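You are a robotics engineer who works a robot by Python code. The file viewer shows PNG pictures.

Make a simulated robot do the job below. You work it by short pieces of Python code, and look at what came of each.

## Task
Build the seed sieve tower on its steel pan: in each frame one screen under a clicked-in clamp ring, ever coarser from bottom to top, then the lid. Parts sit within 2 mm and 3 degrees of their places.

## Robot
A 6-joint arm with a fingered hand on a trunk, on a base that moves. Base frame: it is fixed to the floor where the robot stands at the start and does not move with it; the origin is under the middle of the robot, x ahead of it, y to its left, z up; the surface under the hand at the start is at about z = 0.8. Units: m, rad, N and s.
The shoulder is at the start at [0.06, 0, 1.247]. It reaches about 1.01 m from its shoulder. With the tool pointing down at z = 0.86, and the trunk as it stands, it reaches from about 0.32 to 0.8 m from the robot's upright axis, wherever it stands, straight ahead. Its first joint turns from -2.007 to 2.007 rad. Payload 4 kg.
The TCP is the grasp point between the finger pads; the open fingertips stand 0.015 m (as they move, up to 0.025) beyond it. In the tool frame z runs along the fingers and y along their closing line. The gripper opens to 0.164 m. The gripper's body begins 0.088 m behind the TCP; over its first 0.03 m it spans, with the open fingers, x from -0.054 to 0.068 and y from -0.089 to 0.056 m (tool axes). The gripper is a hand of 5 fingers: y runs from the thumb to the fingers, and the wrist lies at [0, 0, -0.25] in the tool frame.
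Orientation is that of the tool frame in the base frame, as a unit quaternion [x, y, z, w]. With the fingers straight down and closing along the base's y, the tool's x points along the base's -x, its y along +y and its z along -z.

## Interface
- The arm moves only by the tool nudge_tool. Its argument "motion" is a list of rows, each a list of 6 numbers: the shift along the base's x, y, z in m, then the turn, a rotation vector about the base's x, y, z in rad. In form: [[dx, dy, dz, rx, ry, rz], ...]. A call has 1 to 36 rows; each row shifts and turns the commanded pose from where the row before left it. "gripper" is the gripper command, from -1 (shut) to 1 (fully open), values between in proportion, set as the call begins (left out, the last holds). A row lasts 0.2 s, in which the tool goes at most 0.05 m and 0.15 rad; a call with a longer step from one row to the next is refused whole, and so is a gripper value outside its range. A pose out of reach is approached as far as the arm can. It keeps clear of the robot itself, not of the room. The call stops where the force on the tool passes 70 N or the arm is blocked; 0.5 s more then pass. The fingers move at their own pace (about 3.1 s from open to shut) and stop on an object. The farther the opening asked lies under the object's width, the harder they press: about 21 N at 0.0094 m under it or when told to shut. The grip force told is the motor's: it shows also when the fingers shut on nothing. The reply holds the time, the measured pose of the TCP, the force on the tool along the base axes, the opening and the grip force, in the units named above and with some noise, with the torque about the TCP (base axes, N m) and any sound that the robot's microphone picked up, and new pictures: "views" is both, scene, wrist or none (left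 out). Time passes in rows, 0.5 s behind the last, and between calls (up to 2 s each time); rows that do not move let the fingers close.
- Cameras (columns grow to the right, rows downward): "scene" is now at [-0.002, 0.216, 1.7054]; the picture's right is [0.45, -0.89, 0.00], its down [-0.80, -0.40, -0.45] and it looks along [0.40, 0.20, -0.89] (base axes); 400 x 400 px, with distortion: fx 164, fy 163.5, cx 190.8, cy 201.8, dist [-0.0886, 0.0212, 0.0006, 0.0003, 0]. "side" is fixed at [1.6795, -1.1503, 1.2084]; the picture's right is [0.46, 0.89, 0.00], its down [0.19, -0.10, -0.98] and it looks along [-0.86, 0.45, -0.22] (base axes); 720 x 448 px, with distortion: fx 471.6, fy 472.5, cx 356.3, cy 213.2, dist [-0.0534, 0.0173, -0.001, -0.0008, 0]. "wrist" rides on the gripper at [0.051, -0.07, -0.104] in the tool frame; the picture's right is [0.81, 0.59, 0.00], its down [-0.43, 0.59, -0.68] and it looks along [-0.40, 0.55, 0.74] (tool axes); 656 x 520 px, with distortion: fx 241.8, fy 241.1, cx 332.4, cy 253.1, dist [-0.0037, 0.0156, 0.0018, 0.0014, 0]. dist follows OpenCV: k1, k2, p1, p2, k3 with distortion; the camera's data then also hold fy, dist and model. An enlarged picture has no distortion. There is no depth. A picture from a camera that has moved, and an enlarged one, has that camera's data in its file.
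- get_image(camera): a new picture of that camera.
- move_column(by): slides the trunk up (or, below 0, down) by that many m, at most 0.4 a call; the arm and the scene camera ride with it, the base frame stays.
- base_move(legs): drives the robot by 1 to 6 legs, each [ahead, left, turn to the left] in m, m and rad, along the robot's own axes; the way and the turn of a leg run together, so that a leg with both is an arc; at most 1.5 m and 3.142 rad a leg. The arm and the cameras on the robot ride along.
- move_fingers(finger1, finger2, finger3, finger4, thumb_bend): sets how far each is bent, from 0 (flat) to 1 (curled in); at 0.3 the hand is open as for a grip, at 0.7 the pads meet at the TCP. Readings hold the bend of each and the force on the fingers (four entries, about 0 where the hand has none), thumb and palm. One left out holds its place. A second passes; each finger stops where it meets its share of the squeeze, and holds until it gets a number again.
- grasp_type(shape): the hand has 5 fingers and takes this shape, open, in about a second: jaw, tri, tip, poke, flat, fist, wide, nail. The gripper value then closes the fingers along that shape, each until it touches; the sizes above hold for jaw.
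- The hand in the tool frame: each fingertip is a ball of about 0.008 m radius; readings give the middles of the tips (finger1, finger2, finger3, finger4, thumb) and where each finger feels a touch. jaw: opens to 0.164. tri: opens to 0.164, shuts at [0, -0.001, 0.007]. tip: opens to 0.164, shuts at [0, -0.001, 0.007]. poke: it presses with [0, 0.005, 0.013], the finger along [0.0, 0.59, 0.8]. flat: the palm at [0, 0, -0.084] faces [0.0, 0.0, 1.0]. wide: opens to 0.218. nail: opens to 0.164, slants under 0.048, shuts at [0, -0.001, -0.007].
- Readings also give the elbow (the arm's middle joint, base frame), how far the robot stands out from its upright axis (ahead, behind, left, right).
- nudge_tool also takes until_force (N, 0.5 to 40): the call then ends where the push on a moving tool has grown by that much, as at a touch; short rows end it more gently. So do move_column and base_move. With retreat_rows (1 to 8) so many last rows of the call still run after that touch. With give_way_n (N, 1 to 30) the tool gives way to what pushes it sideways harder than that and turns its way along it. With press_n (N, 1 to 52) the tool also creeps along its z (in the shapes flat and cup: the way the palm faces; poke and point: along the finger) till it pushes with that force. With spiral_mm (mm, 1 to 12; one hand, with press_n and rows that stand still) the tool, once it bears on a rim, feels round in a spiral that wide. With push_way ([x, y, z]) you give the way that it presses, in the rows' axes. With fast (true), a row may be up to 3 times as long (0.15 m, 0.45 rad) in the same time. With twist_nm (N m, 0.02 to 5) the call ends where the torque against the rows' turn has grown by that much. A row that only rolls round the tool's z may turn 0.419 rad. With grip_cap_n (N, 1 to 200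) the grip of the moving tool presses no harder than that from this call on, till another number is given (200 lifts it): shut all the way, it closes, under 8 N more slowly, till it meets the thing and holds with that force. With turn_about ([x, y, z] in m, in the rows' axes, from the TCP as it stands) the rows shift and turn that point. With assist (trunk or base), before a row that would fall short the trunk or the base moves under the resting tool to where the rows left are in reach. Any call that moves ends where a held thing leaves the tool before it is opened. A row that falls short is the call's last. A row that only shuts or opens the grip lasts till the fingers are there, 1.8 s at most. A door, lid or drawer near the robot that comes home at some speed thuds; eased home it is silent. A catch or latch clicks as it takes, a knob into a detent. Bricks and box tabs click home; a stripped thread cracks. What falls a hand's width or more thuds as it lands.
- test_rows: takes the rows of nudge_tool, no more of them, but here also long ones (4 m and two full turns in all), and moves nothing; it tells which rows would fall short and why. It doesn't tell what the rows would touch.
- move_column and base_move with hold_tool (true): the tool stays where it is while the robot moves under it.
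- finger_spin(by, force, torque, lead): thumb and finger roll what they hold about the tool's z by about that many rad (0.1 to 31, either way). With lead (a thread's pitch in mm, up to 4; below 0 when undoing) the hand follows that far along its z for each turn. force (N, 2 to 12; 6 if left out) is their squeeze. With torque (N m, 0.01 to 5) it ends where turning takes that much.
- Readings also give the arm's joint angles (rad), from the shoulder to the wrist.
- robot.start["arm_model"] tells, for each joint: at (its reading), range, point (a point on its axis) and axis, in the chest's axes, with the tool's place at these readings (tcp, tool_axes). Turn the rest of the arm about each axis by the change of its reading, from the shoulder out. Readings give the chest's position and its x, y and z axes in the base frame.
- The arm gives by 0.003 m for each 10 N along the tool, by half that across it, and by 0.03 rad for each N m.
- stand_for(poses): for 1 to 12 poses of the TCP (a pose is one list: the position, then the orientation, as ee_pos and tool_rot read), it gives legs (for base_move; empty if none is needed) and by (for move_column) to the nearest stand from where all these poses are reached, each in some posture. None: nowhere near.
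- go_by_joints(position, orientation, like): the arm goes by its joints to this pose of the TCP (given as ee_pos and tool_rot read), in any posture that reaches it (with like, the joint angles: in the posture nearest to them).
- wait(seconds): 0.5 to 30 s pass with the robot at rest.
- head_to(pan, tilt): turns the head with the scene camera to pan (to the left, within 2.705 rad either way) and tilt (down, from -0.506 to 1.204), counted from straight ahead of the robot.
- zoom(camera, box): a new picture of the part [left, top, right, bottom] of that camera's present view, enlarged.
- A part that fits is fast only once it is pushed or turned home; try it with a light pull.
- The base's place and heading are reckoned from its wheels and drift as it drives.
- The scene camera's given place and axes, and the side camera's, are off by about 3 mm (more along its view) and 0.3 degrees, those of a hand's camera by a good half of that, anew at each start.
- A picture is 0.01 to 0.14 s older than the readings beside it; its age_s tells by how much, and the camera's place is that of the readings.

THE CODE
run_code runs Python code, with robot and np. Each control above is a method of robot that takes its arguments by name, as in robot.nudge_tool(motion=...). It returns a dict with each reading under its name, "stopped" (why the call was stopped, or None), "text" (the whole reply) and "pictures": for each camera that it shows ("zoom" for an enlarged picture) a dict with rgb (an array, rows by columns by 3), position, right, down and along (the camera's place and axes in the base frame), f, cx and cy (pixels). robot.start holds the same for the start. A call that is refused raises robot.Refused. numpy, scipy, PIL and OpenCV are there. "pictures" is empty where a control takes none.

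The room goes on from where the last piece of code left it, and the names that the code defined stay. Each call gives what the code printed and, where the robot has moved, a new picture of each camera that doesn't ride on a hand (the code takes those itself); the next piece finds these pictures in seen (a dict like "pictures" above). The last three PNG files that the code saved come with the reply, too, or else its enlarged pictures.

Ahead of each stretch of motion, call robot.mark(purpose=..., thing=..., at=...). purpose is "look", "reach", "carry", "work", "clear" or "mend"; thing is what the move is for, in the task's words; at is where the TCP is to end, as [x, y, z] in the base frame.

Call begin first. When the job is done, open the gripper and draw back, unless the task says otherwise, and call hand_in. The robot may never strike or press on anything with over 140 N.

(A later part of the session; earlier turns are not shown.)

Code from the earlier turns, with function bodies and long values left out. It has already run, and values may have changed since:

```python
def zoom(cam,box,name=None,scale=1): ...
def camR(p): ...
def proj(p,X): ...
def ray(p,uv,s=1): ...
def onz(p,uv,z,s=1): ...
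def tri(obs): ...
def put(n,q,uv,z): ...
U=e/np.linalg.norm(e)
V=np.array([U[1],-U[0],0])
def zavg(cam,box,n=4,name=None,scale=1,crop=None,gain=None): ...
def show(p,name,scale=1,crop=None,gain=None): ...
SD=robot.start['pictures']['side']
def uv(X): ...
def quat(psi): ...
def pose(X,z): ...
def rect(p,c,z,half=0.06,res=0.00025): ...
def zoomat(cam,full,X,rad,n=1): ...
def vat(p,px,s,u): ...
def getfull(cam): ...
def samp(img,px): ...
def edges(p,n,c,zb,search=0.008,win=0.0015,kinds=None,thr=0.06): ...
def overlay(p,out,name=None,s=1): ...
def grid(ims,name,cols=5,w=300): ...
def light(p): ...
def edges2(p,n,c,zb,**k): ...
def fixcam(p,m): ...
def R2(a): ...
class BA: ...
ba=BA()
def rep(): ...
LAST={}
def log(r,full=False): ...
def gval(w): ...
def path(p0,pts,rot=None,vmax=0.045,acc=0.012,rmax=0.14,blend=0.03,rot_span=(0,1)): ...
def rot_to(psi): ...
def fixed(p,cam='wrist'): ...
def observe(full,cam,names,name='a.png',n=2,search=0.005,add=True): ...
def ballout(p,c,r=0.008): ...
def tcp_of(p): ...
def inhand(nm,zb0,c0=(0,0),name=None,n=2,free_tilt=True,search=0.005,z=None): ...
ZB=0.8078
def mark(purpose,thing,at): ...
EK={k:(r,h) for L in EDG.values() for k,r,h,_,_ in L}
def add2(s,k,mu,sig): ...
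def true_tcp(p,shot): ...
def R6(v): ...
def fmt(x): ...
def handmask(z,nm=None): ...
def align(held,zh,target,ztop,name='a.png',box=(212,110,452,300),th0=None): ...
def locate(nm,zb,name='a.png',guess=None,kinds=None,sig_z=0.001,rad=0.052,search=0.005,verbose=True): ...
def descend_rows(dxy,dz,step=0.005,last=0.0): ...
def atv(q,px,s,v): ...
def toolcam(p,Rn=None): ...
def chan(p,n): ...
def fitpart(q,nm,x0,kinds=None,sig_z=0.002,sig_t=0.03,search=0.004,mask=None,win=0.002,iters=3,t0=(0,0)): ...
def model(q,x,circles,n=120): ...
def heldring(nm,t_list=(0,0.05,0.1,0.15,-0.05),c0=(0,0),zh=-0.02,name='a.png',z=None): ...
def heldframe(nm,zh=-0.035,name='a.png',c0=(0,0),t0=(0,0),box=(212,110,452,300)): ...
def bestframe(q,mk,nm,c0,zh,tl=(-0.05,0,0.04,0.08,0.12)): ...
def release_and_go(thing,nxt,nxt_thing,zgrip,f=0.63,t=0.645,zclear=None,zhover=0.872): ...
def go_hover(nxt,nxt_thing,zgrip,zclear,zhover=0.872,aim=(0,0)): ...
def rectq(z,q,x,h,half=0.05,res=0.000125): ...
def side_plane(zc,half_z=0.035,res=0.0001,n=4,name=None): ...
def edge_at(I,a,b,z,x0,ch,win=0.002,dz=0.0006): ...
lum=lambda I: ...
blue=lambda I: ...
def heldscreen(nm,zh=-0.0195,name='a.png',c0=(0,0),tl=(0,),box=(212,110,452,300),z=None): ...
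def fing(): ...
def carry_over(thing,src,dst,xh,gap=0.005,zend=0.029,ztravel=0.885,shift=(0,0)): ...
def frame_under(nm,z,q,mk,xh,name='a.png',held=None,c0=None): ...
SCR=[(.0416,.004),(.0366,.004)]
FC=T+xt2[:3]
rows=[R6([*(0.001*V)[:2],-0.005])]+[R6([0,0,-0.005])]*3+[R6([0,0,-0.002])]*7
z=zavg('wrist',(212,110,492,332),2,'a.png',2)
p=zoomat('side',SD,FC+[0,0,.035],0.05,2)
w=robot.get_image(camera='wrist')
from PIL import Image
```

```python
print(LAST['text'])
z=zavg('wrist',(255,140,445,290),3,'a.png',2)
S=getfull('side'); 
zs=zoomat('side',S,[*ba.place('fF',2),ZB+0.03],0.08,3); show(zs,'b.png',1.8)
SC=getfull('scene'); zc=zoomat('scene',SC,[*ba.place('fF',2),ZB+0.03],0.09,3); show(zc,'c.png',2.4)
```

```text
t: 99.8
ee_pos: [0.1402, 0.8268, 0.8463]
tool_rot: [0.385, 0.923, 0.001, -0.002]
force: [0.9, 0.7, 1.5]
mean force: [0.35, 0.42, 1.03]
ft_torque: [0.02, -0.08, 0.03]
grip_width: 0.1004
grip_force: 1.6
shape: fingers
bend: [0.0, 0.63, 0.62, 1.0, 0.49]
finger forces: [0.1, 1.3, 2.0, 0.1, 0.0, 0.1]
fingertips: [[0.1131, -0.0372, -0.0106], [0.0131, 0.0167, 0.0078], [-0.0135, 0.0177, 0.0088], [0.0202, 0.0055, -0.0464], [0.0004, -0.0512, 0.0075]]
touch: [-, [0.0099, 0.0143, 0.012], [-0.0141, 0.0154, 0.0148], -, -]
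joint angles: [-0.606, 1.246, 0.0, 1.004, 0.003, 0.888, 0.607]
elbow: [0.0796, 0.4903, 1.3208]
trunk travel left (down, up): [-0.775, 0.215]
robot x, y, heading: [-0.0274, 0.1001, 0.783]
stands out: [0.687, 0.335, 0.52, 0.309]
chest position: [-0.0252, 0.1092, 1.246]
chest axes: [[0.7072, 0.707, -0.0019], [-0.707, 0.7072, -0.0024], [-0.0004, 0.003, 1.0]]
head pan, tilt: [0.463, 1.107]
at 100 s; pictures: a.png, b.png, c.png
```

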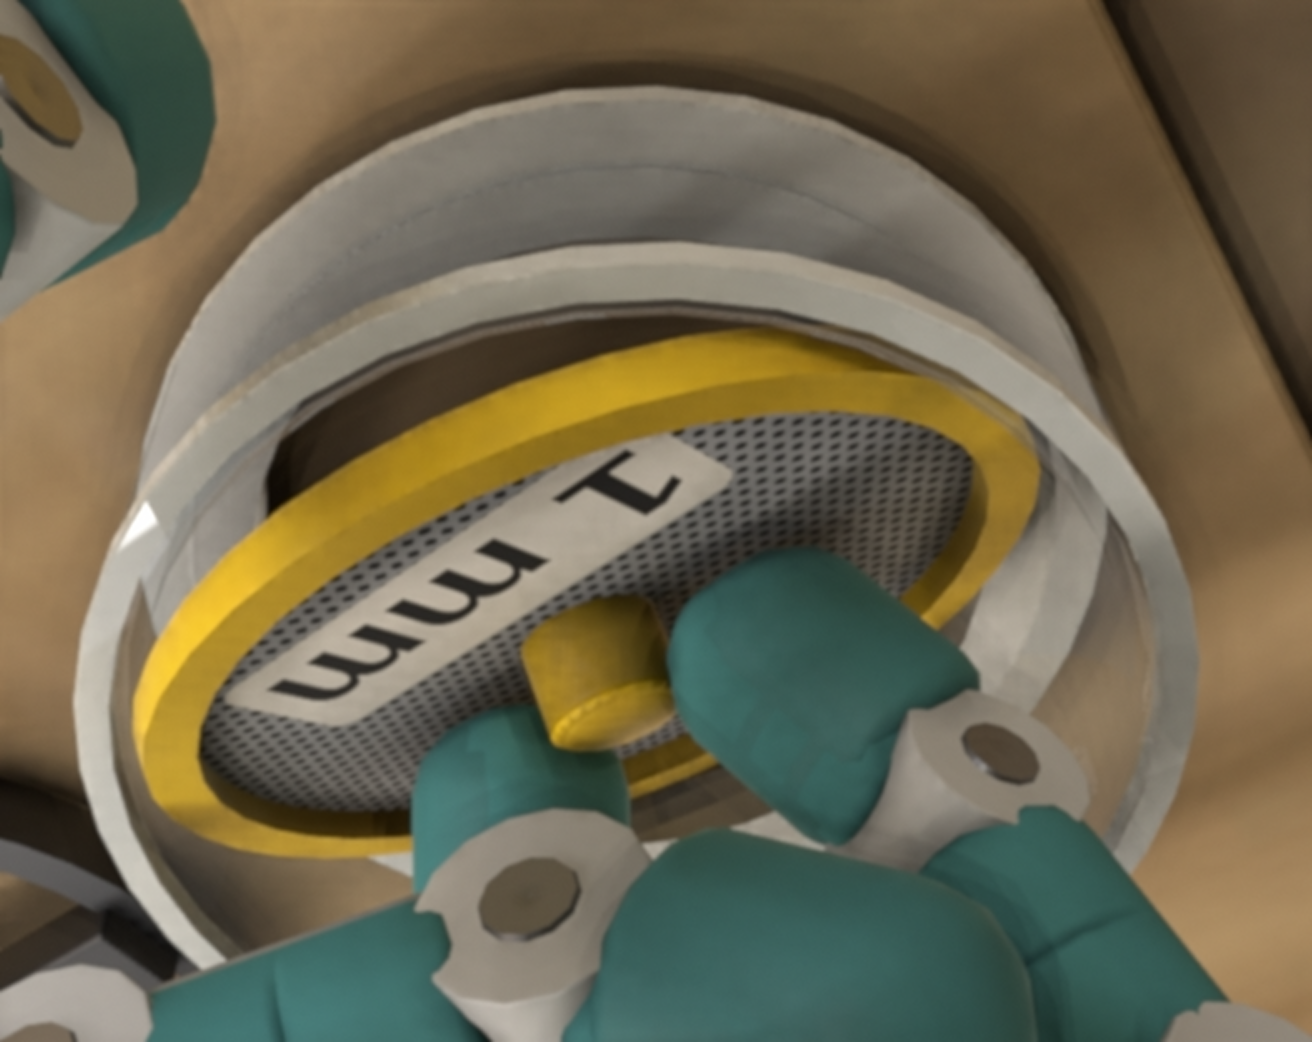

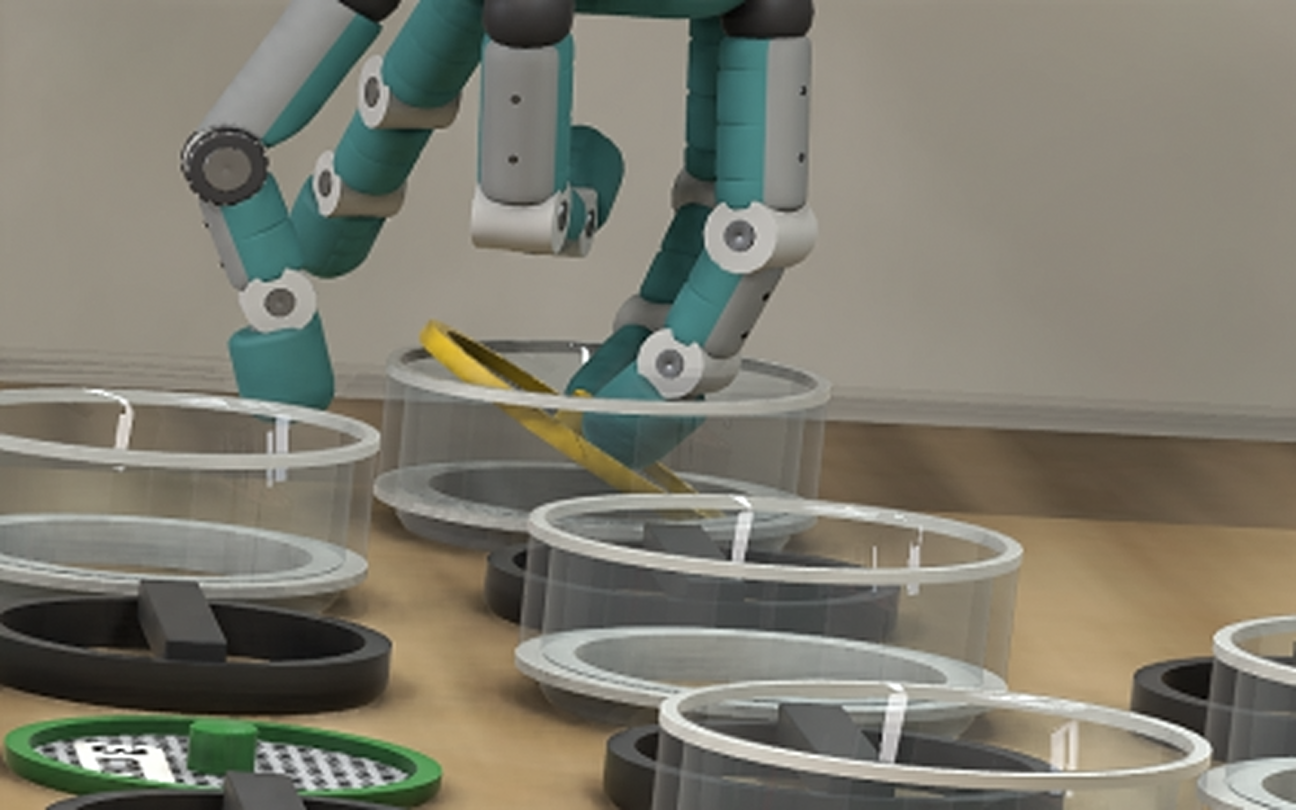

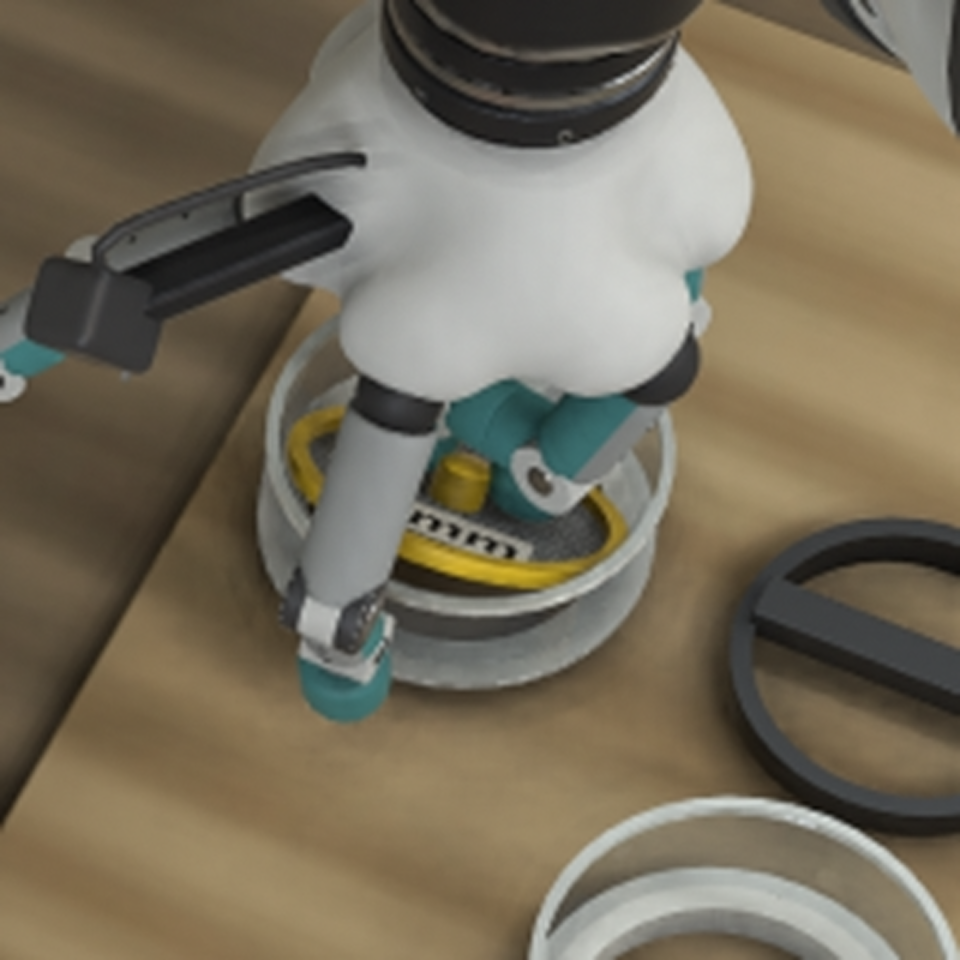

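```python
print(EK); 
q=toolcam(z); mk=handmask(z); T=np.array(LAST['ee_pos'])
xf,o2,e2=fitpart(q,'fF',[*(ba.place('fF',2)-V[:2]*0.007-T[:2]),ZB-T[2]],sig_z=0.0008,sig_t=0.01,mask=mk,search=0.005)
print('frame',fmt(xf),e2)
best=None
for tu in (0.45,0.5,0.55,0.6,0.65):
  for dv in (-0.004,-0.007,-0.001):
    x0=[*(xf[:2]+V[:2]*dv),xf[2]+0.021]
    xh,o1,e1=fitpart(q,'s1',x0,mask=mk,sig_z=0.004,sig_t=0.2,t0=(U*tu)[:2]); sc=e1/np.sqrt(sum(len(p_) for k,p_ in o1))
    print(tu,dv,fmt(xh),round(e1,2),sum(len(p_) for k,p_ in o1))
    if best is None or sc<best[3]: best=(xh,o1,e1,sc)
xs=best[0]; print('screen',fmt(xs))
overlay(z,model(q,xs,SCR)+model(q,xf,[(.047,.038),(.0437,.038),(.035,.01),(.035,0.0)]),'a.png',2)
```

```text
{'so': (0.0414, 0.004), 'si': (0.0364, 0.004), 'sob': (0.0414, 0.0003), 'ro': (0.0415, 0.01), 'ri': (0.0365, 0.01), 'rib': (0.0365, 0.0), 'fo': (0.047, 0.038), 'fi': (0.044, 0.038), 'ffb': (0.047, 0.008), 'lo': (0.047, 0.01), 'lob': (0.047, 0.008), 'po': (0.047, 0.038), 'pb': (0.058, 0.008), 'pj': (0.047, 0.008)}
frame u,v,z mm [  0.2  13.4 -39.5] tilt deg [0.2 0.1] 0.6093715525615218
0.45 -0.004 u,v,z mm [ -0.6   8.4 -18.4] tilt deg [32.  -0.2] 0.99 139
0.45 -0.007 u,v,z mm [ -0.6   8.4 -18.5] tilt deg [32.  -0.2] 0.98 138
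0.45 -0.001 u,v,z mm [ -1.    9.6 -14.9] tilt deg [26.9 -3. ] 1.84 114
0.5 -0.004 u,v,z mm [ -0.5   8.4 -18.4] tilt deg [32.1 -0.2] 0.84 140
0.5 -0.007 u,v,z mm [ -0.5   8.4 -18.4] tilt deg [32.  -0.2] 0.98 138
0.5 -0.001 u,v,z mm [ -0.5   8.3 -18.4] tilt deg [32.2 -0.1] 0.97 138
0.55 -0.004 u,v,z mm [ -0.5   8.4 -18.4] tilt deg [32.  -0.2] 0.98 138
0.55 -0.007 u,v,z mm [ -0.6   8.4 -18.5] tilt deg [32.  -0.2] 0.98 138
0.55 -0.001 u,v,z mm [ -0.5   8.3 -18.3] tilt deg [32.2 -0.1] 0.96 138
0.6 -0.004 u,v,z mm [ -0.5   8.4 -18.4] tilt deg [32.1 -0.2] 0.98 137
0.6 -0.007 u,v,z mm [ -2.4   8.9 -20.9] tilt deg [33.4 -1.3] 1.66 133
0.6 -0.001 u,v,z mm [ -0.5   8.3 -18.3] tilt deg [32.2 -0.1] 0.93 138
0.65 -0.004 u,v,z mm [ -2.4   8.9 -20.9] tilt deg [33.4 -1.3] 1.34 133
0.65 -0.007 u,v,z mm [ -0.4   8.2 -18.2] tilt deg [32.3 -0.1] 0.69 140
0.65 -0.001 u,v,z mm [ -0.4   8.1 -18.2] tilt deg [32.4 -0.1] 0.81 140
screen u,v,z mm [ -0.4   8.2 -18.2] tilt deg [32.3 -0.1]
at 100 s; pictures: a.png
```

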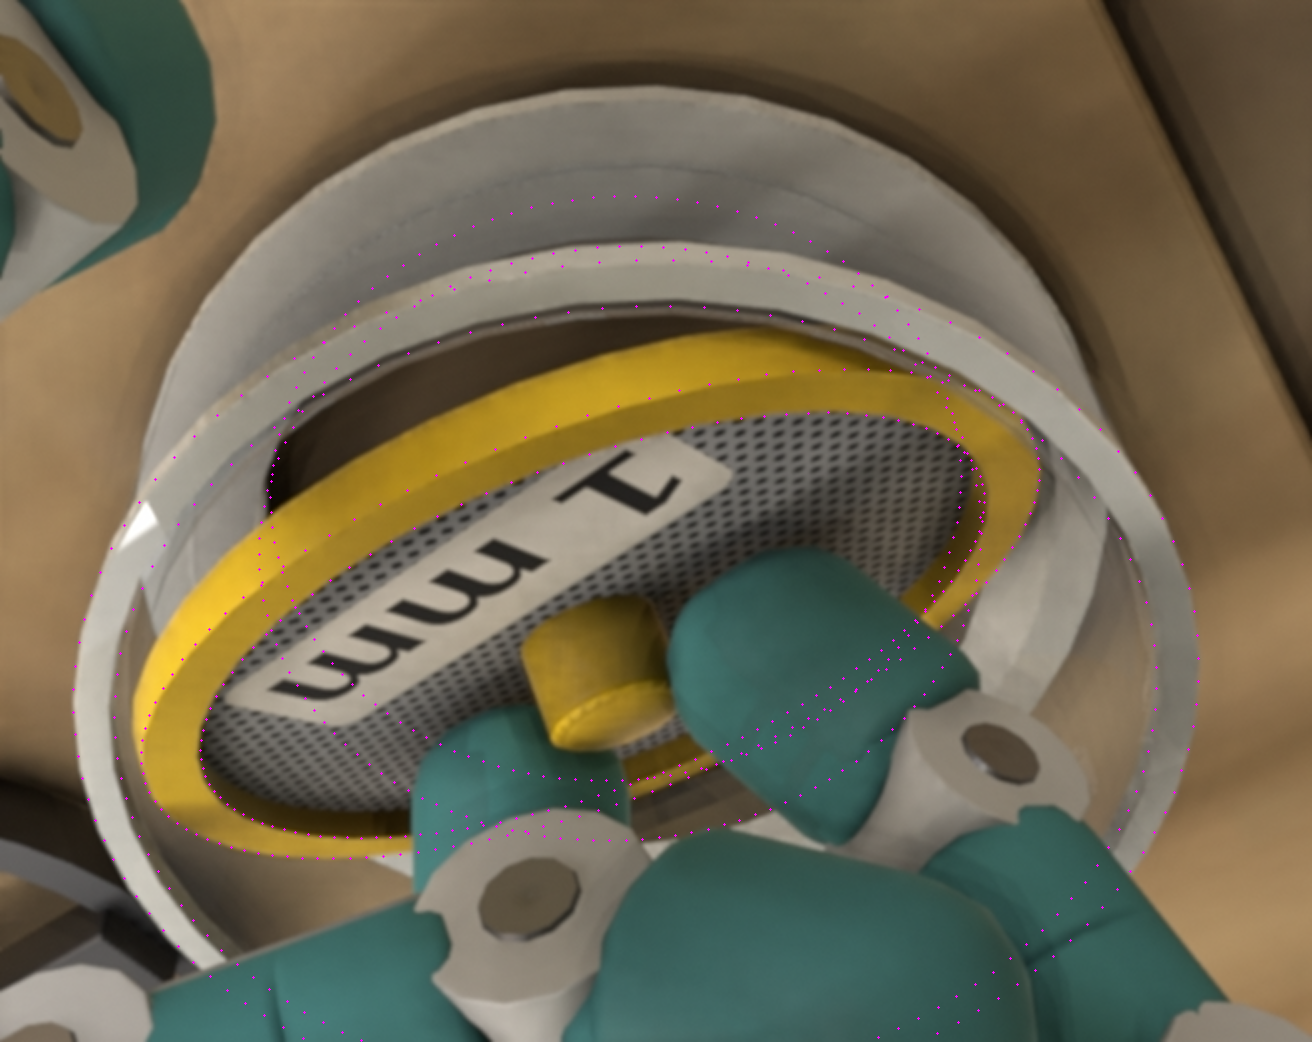

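```python
T=np.array(LAST['ee_pos'])
mark('mend','1 mm screen',T)
log(robot.move_fingers(thumb_bend=0.42)); fing()
log(robot.move_fingers(finger2=0.70,finger3=0.70)); fing()
def both(name='a.png',xs0=None,xf0=None,fr='fF',sc='s1',dts=(0,-0.08,0.08)):
    z=zavg('wrist',(255,140,445,290),2); q=toolcam(z); mk=handmask(z)
    xf,o2,e2=fitpart(q,fr,xf0[:3],sig_z=0.0015,sig_t=0.01,mask=mk,search=0.005)
    best=None
    for dt in dts:
      for dv in (0,-0.002,0.002):
        xh,o1,e1=fitpart(q,sc,xs0[:3]+V*dv,mask=mk,sig_z=0.004,sig_t=0.2,t0=xs0[3:]+(U*dt)[:2]); s=e1/np.sqrt(sum(len(p_) for k,p_ in o1))
        if best is None or s<best[3]: best=(xh,o1,e1,s)
    xs=best[0]; print('frame',fmt(xf),round(e2,2)); print('screen',fmt(xs),round(best[2],2),'| rel frame',fmt(np.r_[xs[:3]-xf[:3],xs[3:]]))
    overlay(z,model(q,xs,SCR)+model(q,xf,[(.047,.038),(.0437,.038)]),name,2)
    return xs,xf
xs,xf=both('a.png',xs,xf)
```

```text
t: 101.0 | ee_pos: [0.1402, 0.8266, 0.8465] | force: [0.5, 0.6, 2.9] | mean force: [0.55, 0.48, 2.64] | ft_torque: [0.01, -0.06, 0.03] | grip_width: 0.103 | grip_force: 1.9 | finger forces: [0.0, 1.3, 2.9, 0.0, 0.0, 0.0] | touch: [-, [0.0054, 0.0139, 0.009], [-0.0123, 0.0132, 0.014], -, -]
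  bend [0.0, 0.63, 0.63, 1.0, 0.43] tips [[0.0132, 0.0156, 0.0079], [-0.0124, 0.0153, 0.009], [-0.0003, -0.0654, 0.0068]]
t: 101.9 | ee_pos: [0.1403, 0.8269, 0.8468] | force: [0.7, -0.6, 3.4] | mean force: [1.0, 0.34, 2.85] | ft_torque: [0.04, -0.06, 0.04] | grip_width: 0.103 | grip_force: 2.5 | finger forces: [0.0, 2.4, 2.8, 0.0, 0.0, 0.1] | touch: [-, [0.0081, 0.0138, 0.01], [-0.0102, 0.013, 0.0132], -, -]
  bend [0.0, 0.63, 0.63, 1.0, 0.43] tips [[0.0134, 0.015, 0.0083], [-0.012, 0.0156, 0.0106], [-0.0003, -0.0654, 0.0068]]
frame u,v,z mm [  0.9  11.3 -39.9] tilt deg [0.2 0.1] 0.59
screen u,v,z mm [  0.4   6.1 -18.8] tilt deg [32.1  0.9] 0.75 | rel frame u,v,z mm [-0.5 -5.2 21.1] tilt deg [32.1  0.9]
at 102 s; pictures: scene, side, a.png
```

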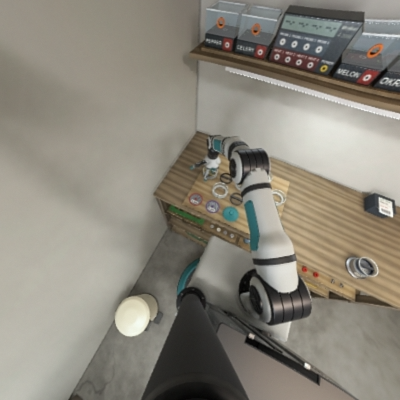

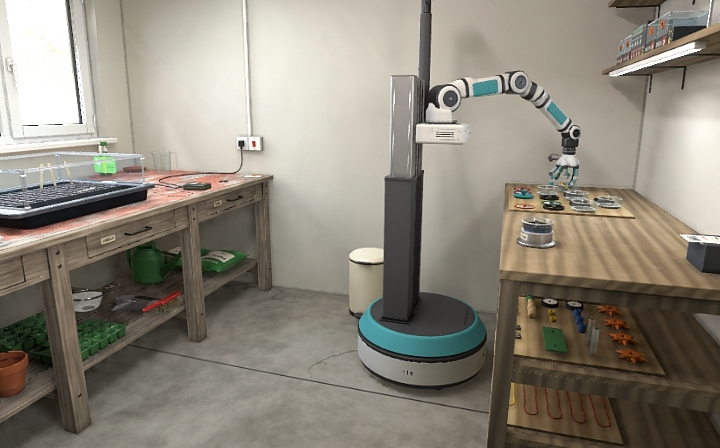

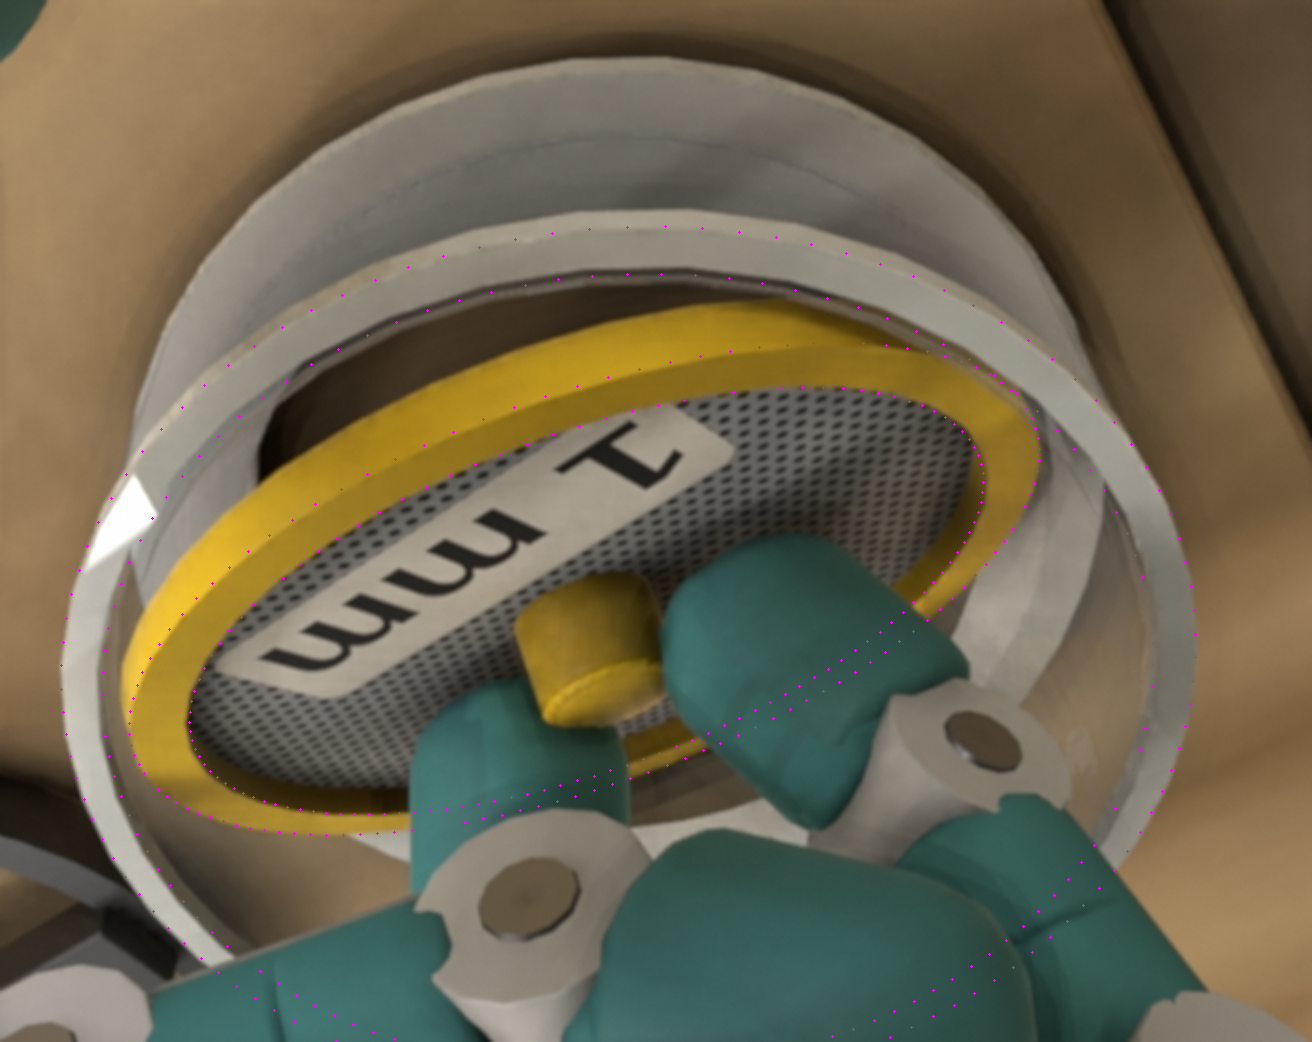

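```python
T=np.array(LAST['ee_pos'])
mark('mend','1 mm screen',T+V*0.004+[0,0,0.013])
rows=[R6([0,0,0.001]),R6([0,0,0.002]),R6([0,0,0.002]),R6(V*0.001+[0,0,0.003]),R6(V*0.0015+[0,0,0.003]),R6(V*0.0015+[0,0,0.002])]
log(robot.nudge_tool(motion=rows)); fing()
d=np.array(LAST['ee_pos'])-T
xf2=xf.copy(); xf2[:3]-=d
xs,xf=both('a.png',xs,xf2)
zs=zoomat('side',S,[*ba.place('fF',2),ZB+0.03],0.08,3); show(zs,'b.png',1.8)
```

```text
t: 103.5 | ee_pos: [0.1442, 0.8296, 0.8593] | force: [-0.4, -1.0, 0.2] | ft_torque: [-0.01, 0.0, 0.0] | grip_width: 0.103 | grip_force: 1.9 | finger forces: [0.0, 1.7, 1.7, 0.0, 0.0, 0.0] | touch: [-, [0.0072, 0.0131, 0.01], [-0.0055, 0.0133, 0.0101], -, -] | joints allow a turn about the tool's z of: [2.269, -3.491]
  bend [0.0, 0.63, 0.63, 1.0, 0.43] tips [[0.0134, 0.015, 0.0083], [-0.0119, 0.0144, 0.0105], [-0.0003, -0.0654, 0.0068]]
frame u,v,z mm [  0.6   6.5 -52.3] tilt deg [ 0.1 -0.3] 0.32
screen u,v,z mm [  1.1   6.  -19.9] tilt deg [28.8  3.8] 0.61 | rel frame u,v,z mm [ 0.5 -0.5 32.4] tilt deg [28.8  3.8]
at 104 s; pictures: scene, side, a.png, b.png
```

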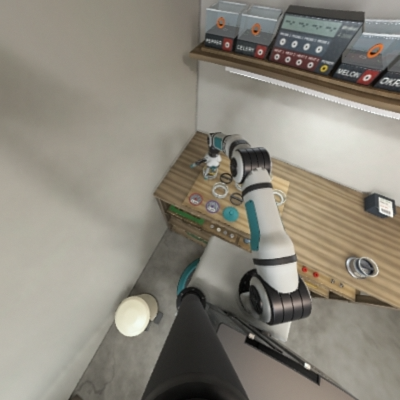

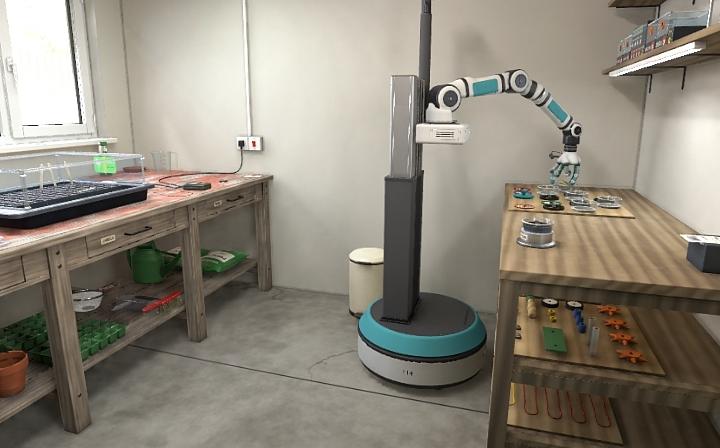

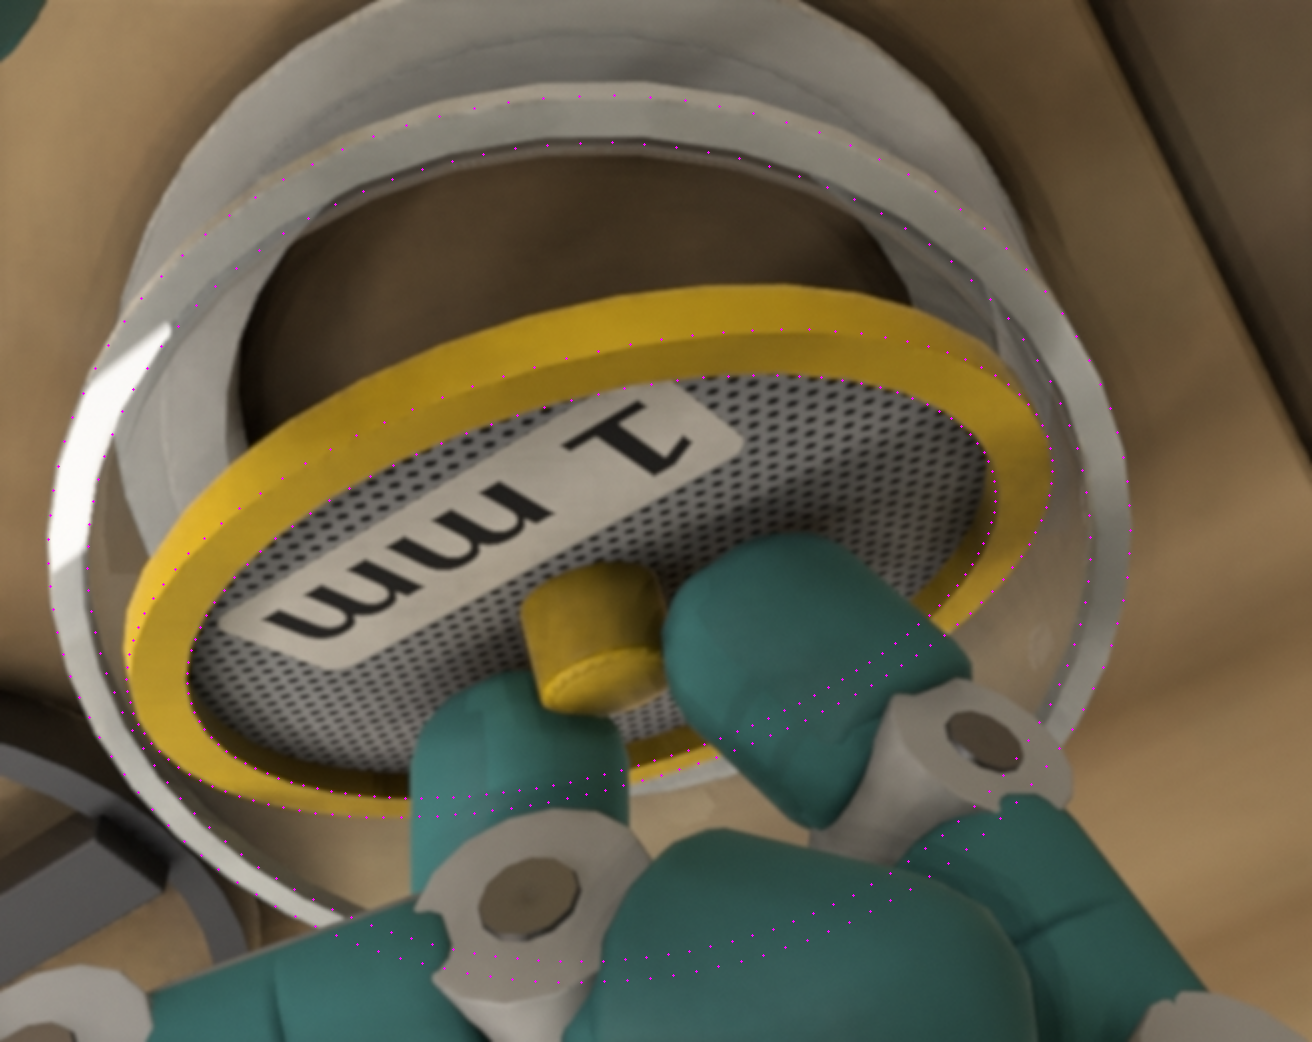

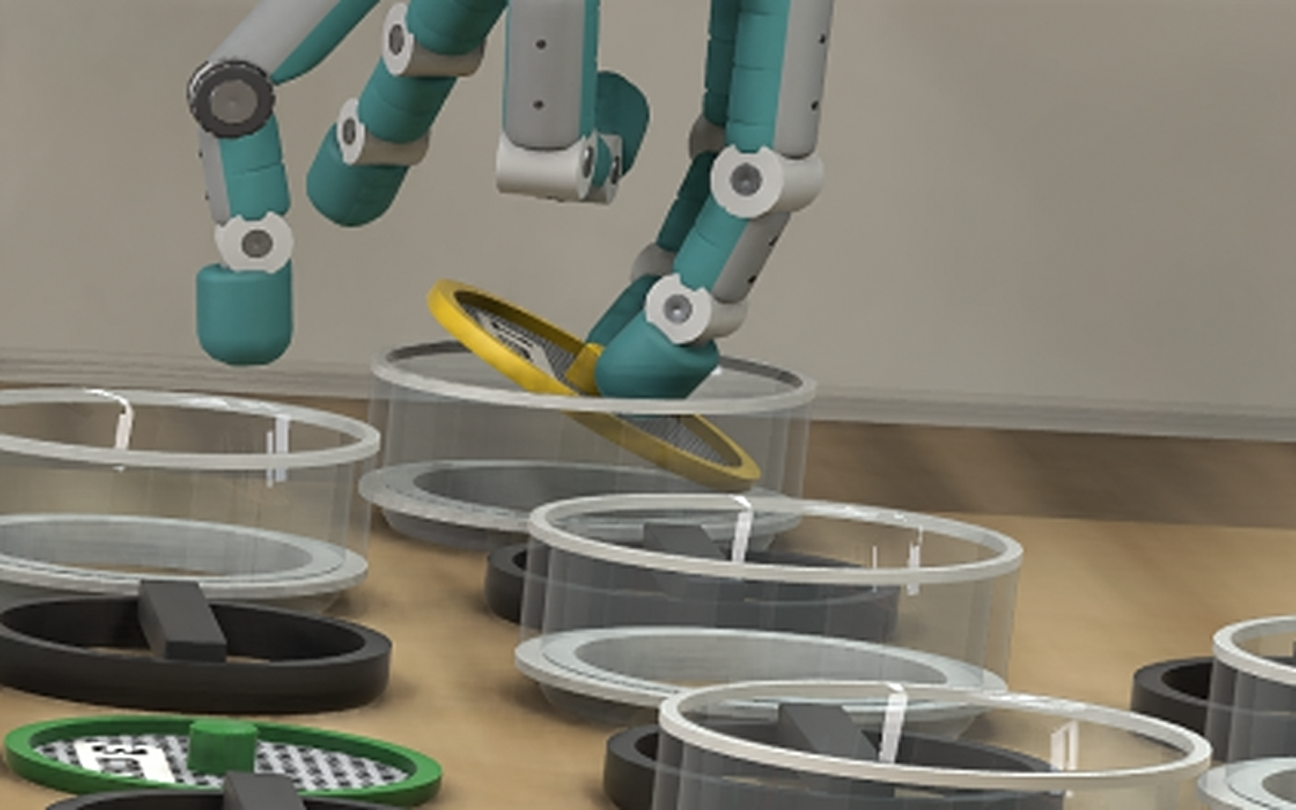

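```python
T=np.array(LAST['ee_pos'])
def piv(th,Fv,h=0.0115,t=0.0015): return np.array([Fv-(0.0415-t)*np.cos(th)+h*np.sin(th),0.010+(0.0415-t)*np.sin(th)+h*np.cos(th)])
th0=np.radians(28.8); P0=piv(th0,0.0359)+[0,0.0024]
way=[P0,P0+[0.002,0],P0+[0.004,-0.0005]]+[piv(t_,f_) for t_,f_ in zip(np.linspace(th0,np.radians(9),6),np.linspace(0.0403,0.0412,6))]
print(np.round(1000*np.array(way),1))
rows=[R6(V*(b[0]-a[0])+[0,0,b[1]-a[1]]) for a,b in zip(way[:-1],way[1:])]
mark('mend','1 mm screen',T+np.sum(rows,0)[:3])
log(robot.nudge_tool(motion=rows,until_force=4)); fing()
d=np.array(LAST['ee_pos'])-T
xf2=xf.copy(); xf2[:3]-=d
xs2=xs.copy(); xs2[3:]=(U*0.17)[:2]; xs2[:3]=V*0.0095+[0,0,-0.0212]
xs,xf=both('a.png',xs2,xf2)
zs=zoomat('side',S,[*ba.place('fF',2),ZB+0.03],0.08,3); show(zs,'b.png',1.8)
```

```text
[[ 6.4 41.7]
 [ 8.4 41.7]
 [10.4 41.2]
 [10.8 39.3]
 [ 9.  37.2]
 [ 7.4 35. ]
 [ 5.9 32.6]
 [ 4.6 30.2]
 [ 3.5 27.6]]
t: 105.5 | ee_pos: [0.141, 0.8275, 0.8431] | force: [0.3, -0.1, 0.0] | ft_torque: [0.01, 0.01, -0.01] | grip_width: 0.103 | grip_force: 1.4 | finger forces: [0.0, 1.6, 1.4, 0.1, 0.0, 0.0] | touch: [-, [0.0068, 0.0132, 0.0109], [-0.0051, 0.0135, 0.0116], -, -] | joints allow a turn about the tool's z of: [2.269, -3.491]
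  bend [0.0, 0.63, 0.63, 1.0, 0.43] tips [[0.0134, 0.015, 0.0083], [-0.0121, 0.0134, 0.0101], [-0.0003, -0.0654, 0.0068]]
frame u,v,z mm [  1.2  10.  -36.1] tilt deg [ 0.2 -0. ] 0.43
screen u,v,z mm [  0.7   9.1 -22.9] tilt deg [4.8 0.4] 0.42 | rel frame u,v,z mm [-0.5 -0.9 13.2] tilt deg [4.8 0.4]
at 106 s; pictures: scene, side, a.png, b.png
```

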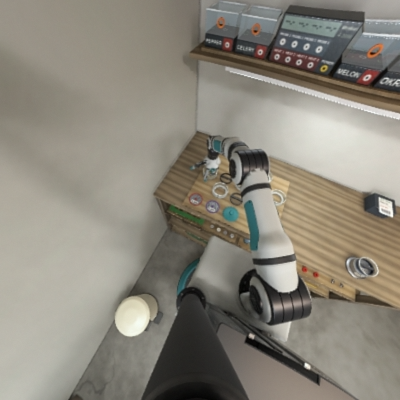

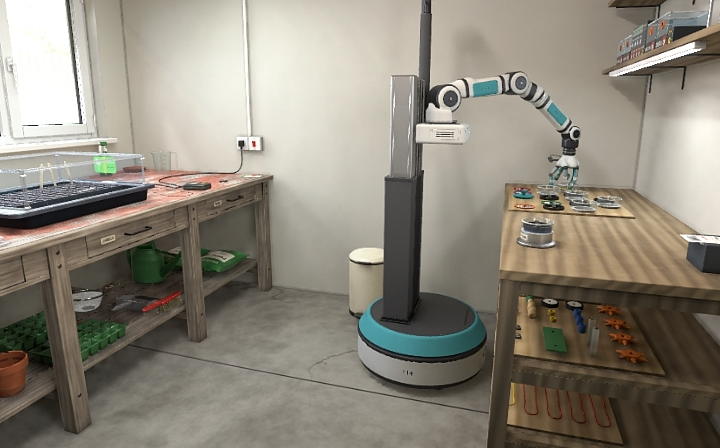

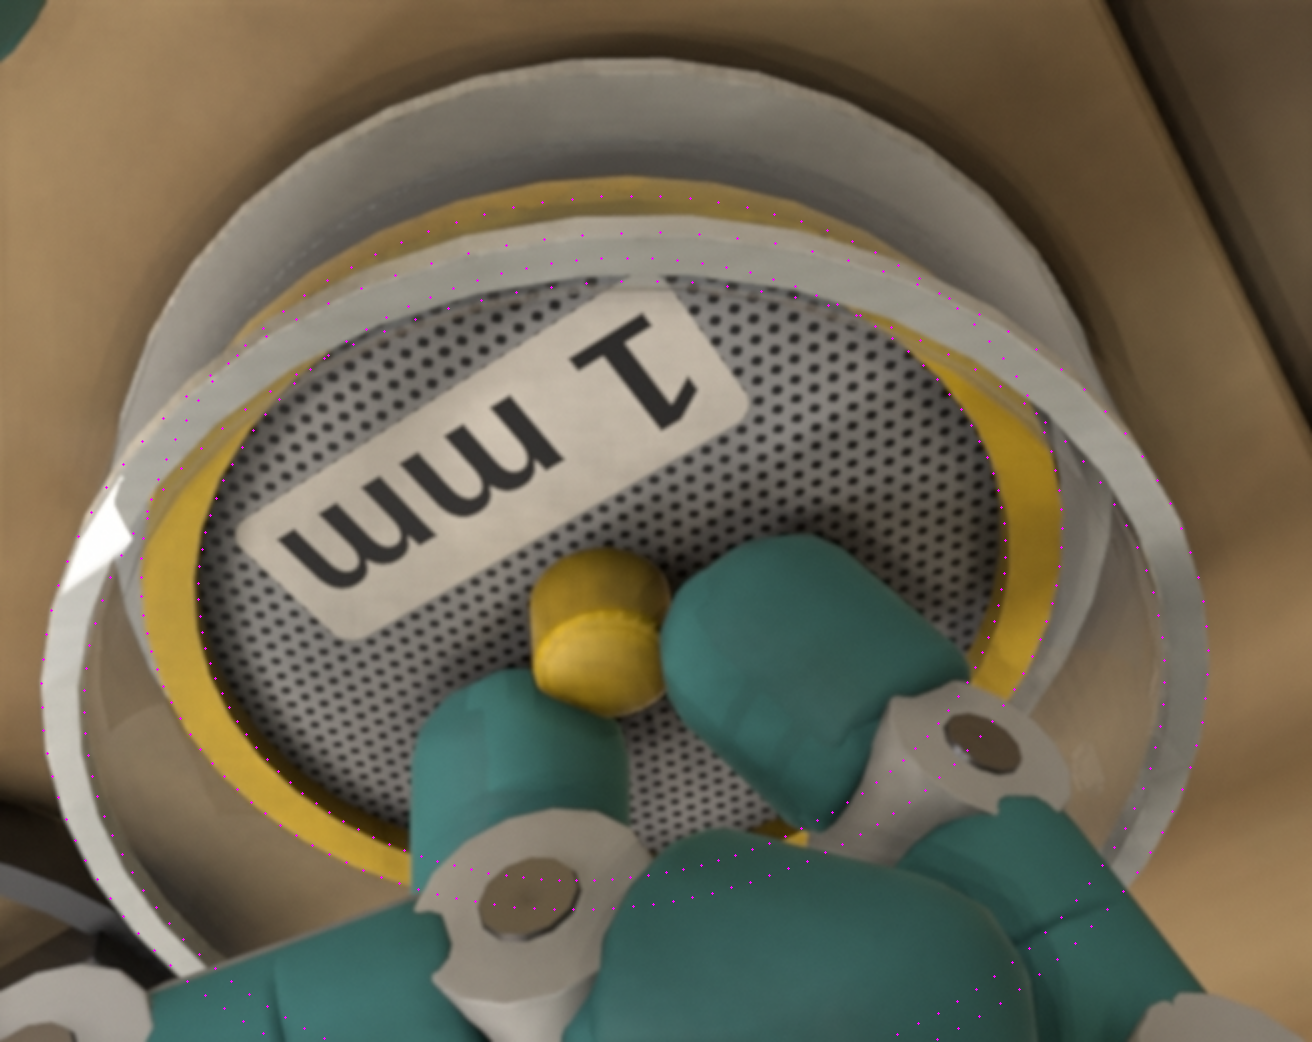

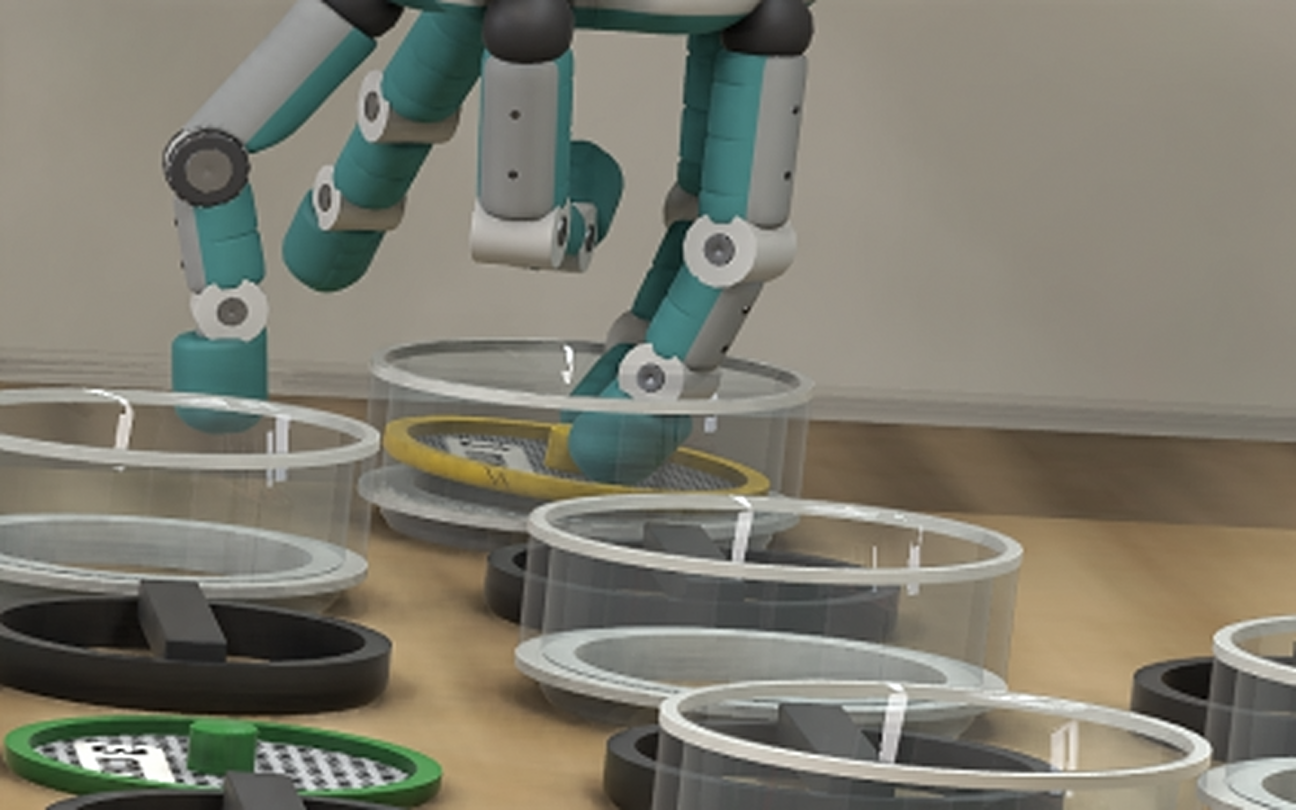

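```python
T=np.array(LAST['ee_pos'])
mark('mend','1 mm screen',T+[0,0,-0.0035])
rows=[R6(U*0.0002+V*0.0001+[0,0,-0.0015]),R6(U*0.0002+V*0.0001+[0,0,-0.0012]),R6([0,0,-0.0008]),R6([0,0,-0.0005])]
log(robot.nudge_tool(motion=rows,until_force=2.5)); fing()
d=np.array(LAST['ee_pos'])-T
xf2=xf.copy(); xf2[:3]-=d
xs2=xs.copy(); xs2[3:]=0; xs2[:3]=xf2[:3]+[0,0,0.010]
xs,xf=both('a.png',xs2,xf2,dts=(0,))
```

```text
t: 106.7 | ee_pos: [0.1417, 0.8266, 0.8409] | force: [0.0, -1.2, 0.2] | ft_torque: [0.02, -0.03, 0.01] | grip_width: 0.103 | grip_force: 1.1 | finger forces: [0.0, 1.3, 1.2, 0.0, 0.1, 0.0] | touch: [-, [0.0063, 0.0126, 0.0116], [-0.0053, 0.0128, 0.0107], -, -] | joints allow a turn about the tool's z of: [2.269, -3.491]
  bend [0.0, 0.63, 0.63, 1.0, 0.43] tips [[0.0123, 0.0147, 0.0086], [-0.0121, 0.0134, 0.0101], [-0.0003, -0.0654, 0.0068]]
frame u,v,z mm [  1.7   9.5 -33.2] tilt deg [0.2 0.1] 0.53
screen u,v,z mm [  0.7   9.2 -23.7] tilt deg [-0.4 -0.1] 0.55 | rel frame u,v,z mm [-1.  -0.2  9.5] tilt deg [-0.4 -0.1]
at 107 s; pictures: scene, side, a.png
```

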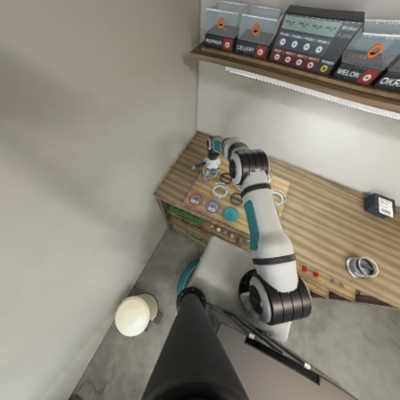

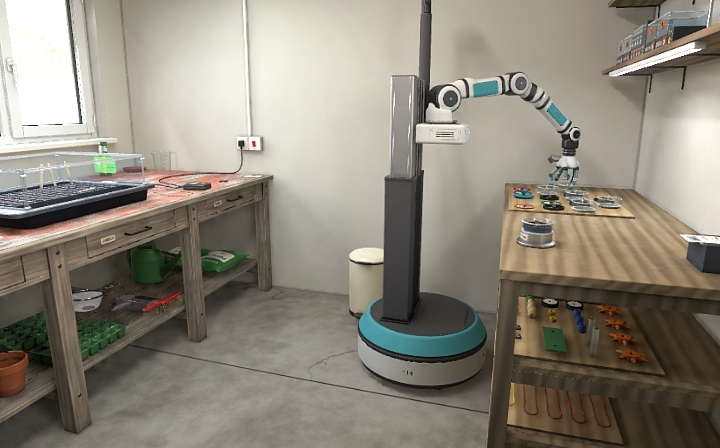

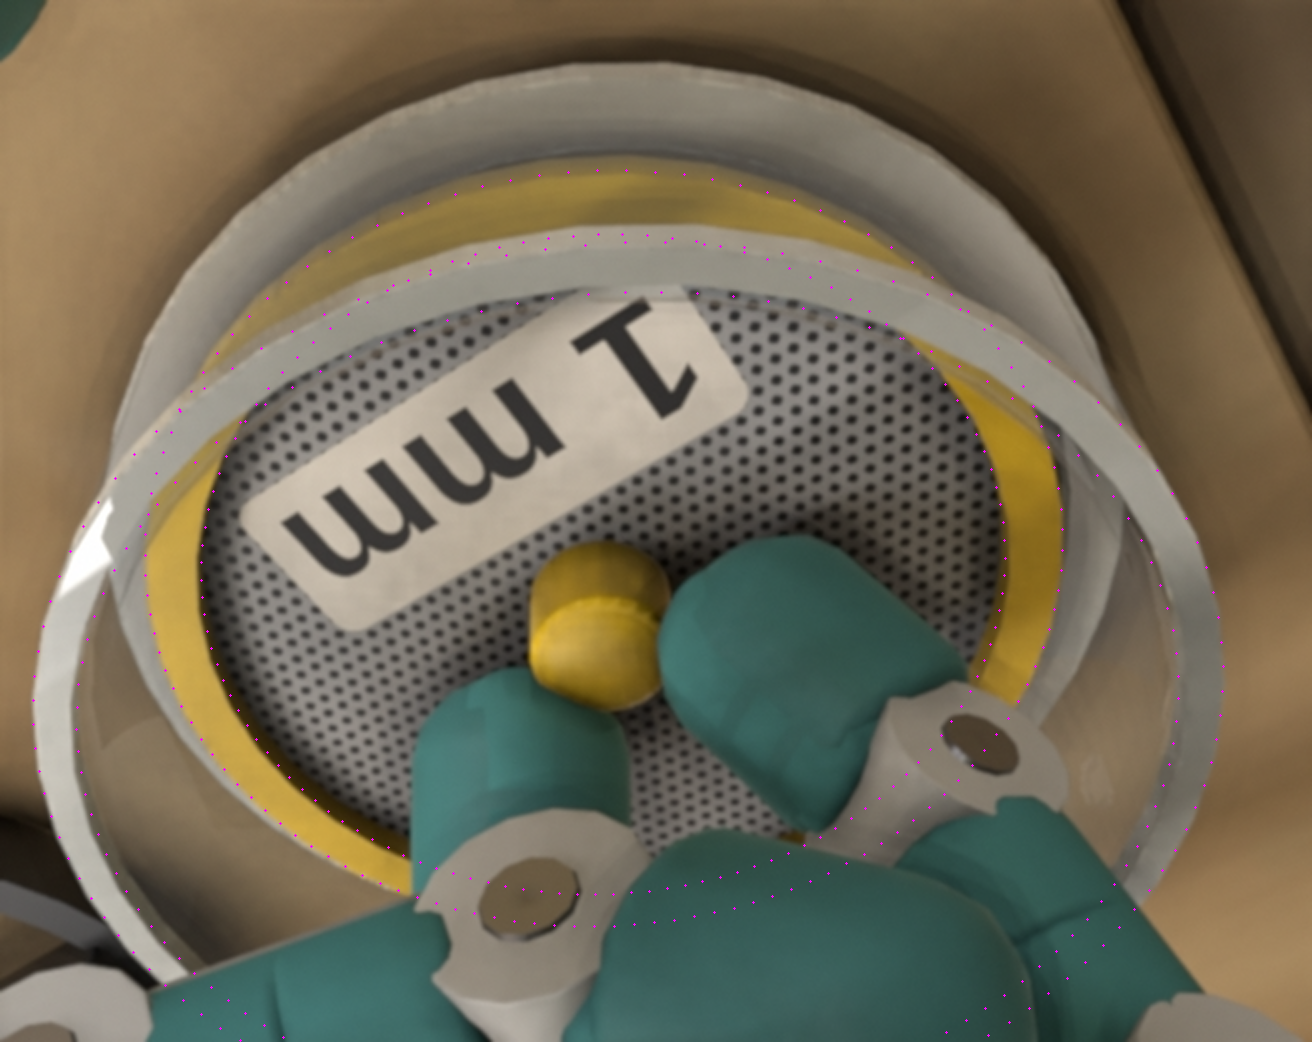

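```python
T=np.array(LAST['ee_pos'])
mark('mend','1 mm screen',T+U*0.001)
log(robot.nudge_tool(motion=[R6(U*0.0011+V*0.0002)])); fing()
d=np.array(LAST['ee_pos'])-T
xs,xf=both('a.png',xs,xf,dts=(0,))
```

```text
t: 107.4 | ee_pos: [0.1406, 0.8276, 0.8413] | force: [-0.4, 0.1, 0.5] | ft_torque: [0.02, -0.01, -0.02] | grip_width: 0.103 | grip_force: 0.7 | finger forces: [0.0, 1.2, 1.2, 0.1, 0.0, 0.0] | touch: [-, [0.0066, 0.0131, 0.0116], [-0.0056, 0.0132, 0.0105], -, -] | joints allow a turn about the tool's z of: [2.269, -3.491]
  bend [0.0, 0.63, 0.63, 1.0, 0.43] tips [[0.0123, 0.0147, 0.0086], [-0.0121, 0.0134, 0.0101], [-0.0003, -0.0654, 0.0068]]
frame u,v,z mm [  0.    9.4 -33.7] tilt deg [0.3 0. ] 0.56
screen u,v,z mm [  0.5   9.2 -24. ] tilt deg [-0.3 -0.4] 0.45 | rel frame u,v,z mm [ 0.4 -0.2  9.7] tilt deg [-0.3 -0.4]
at 107 s; pictures: scene, side, a.png
```

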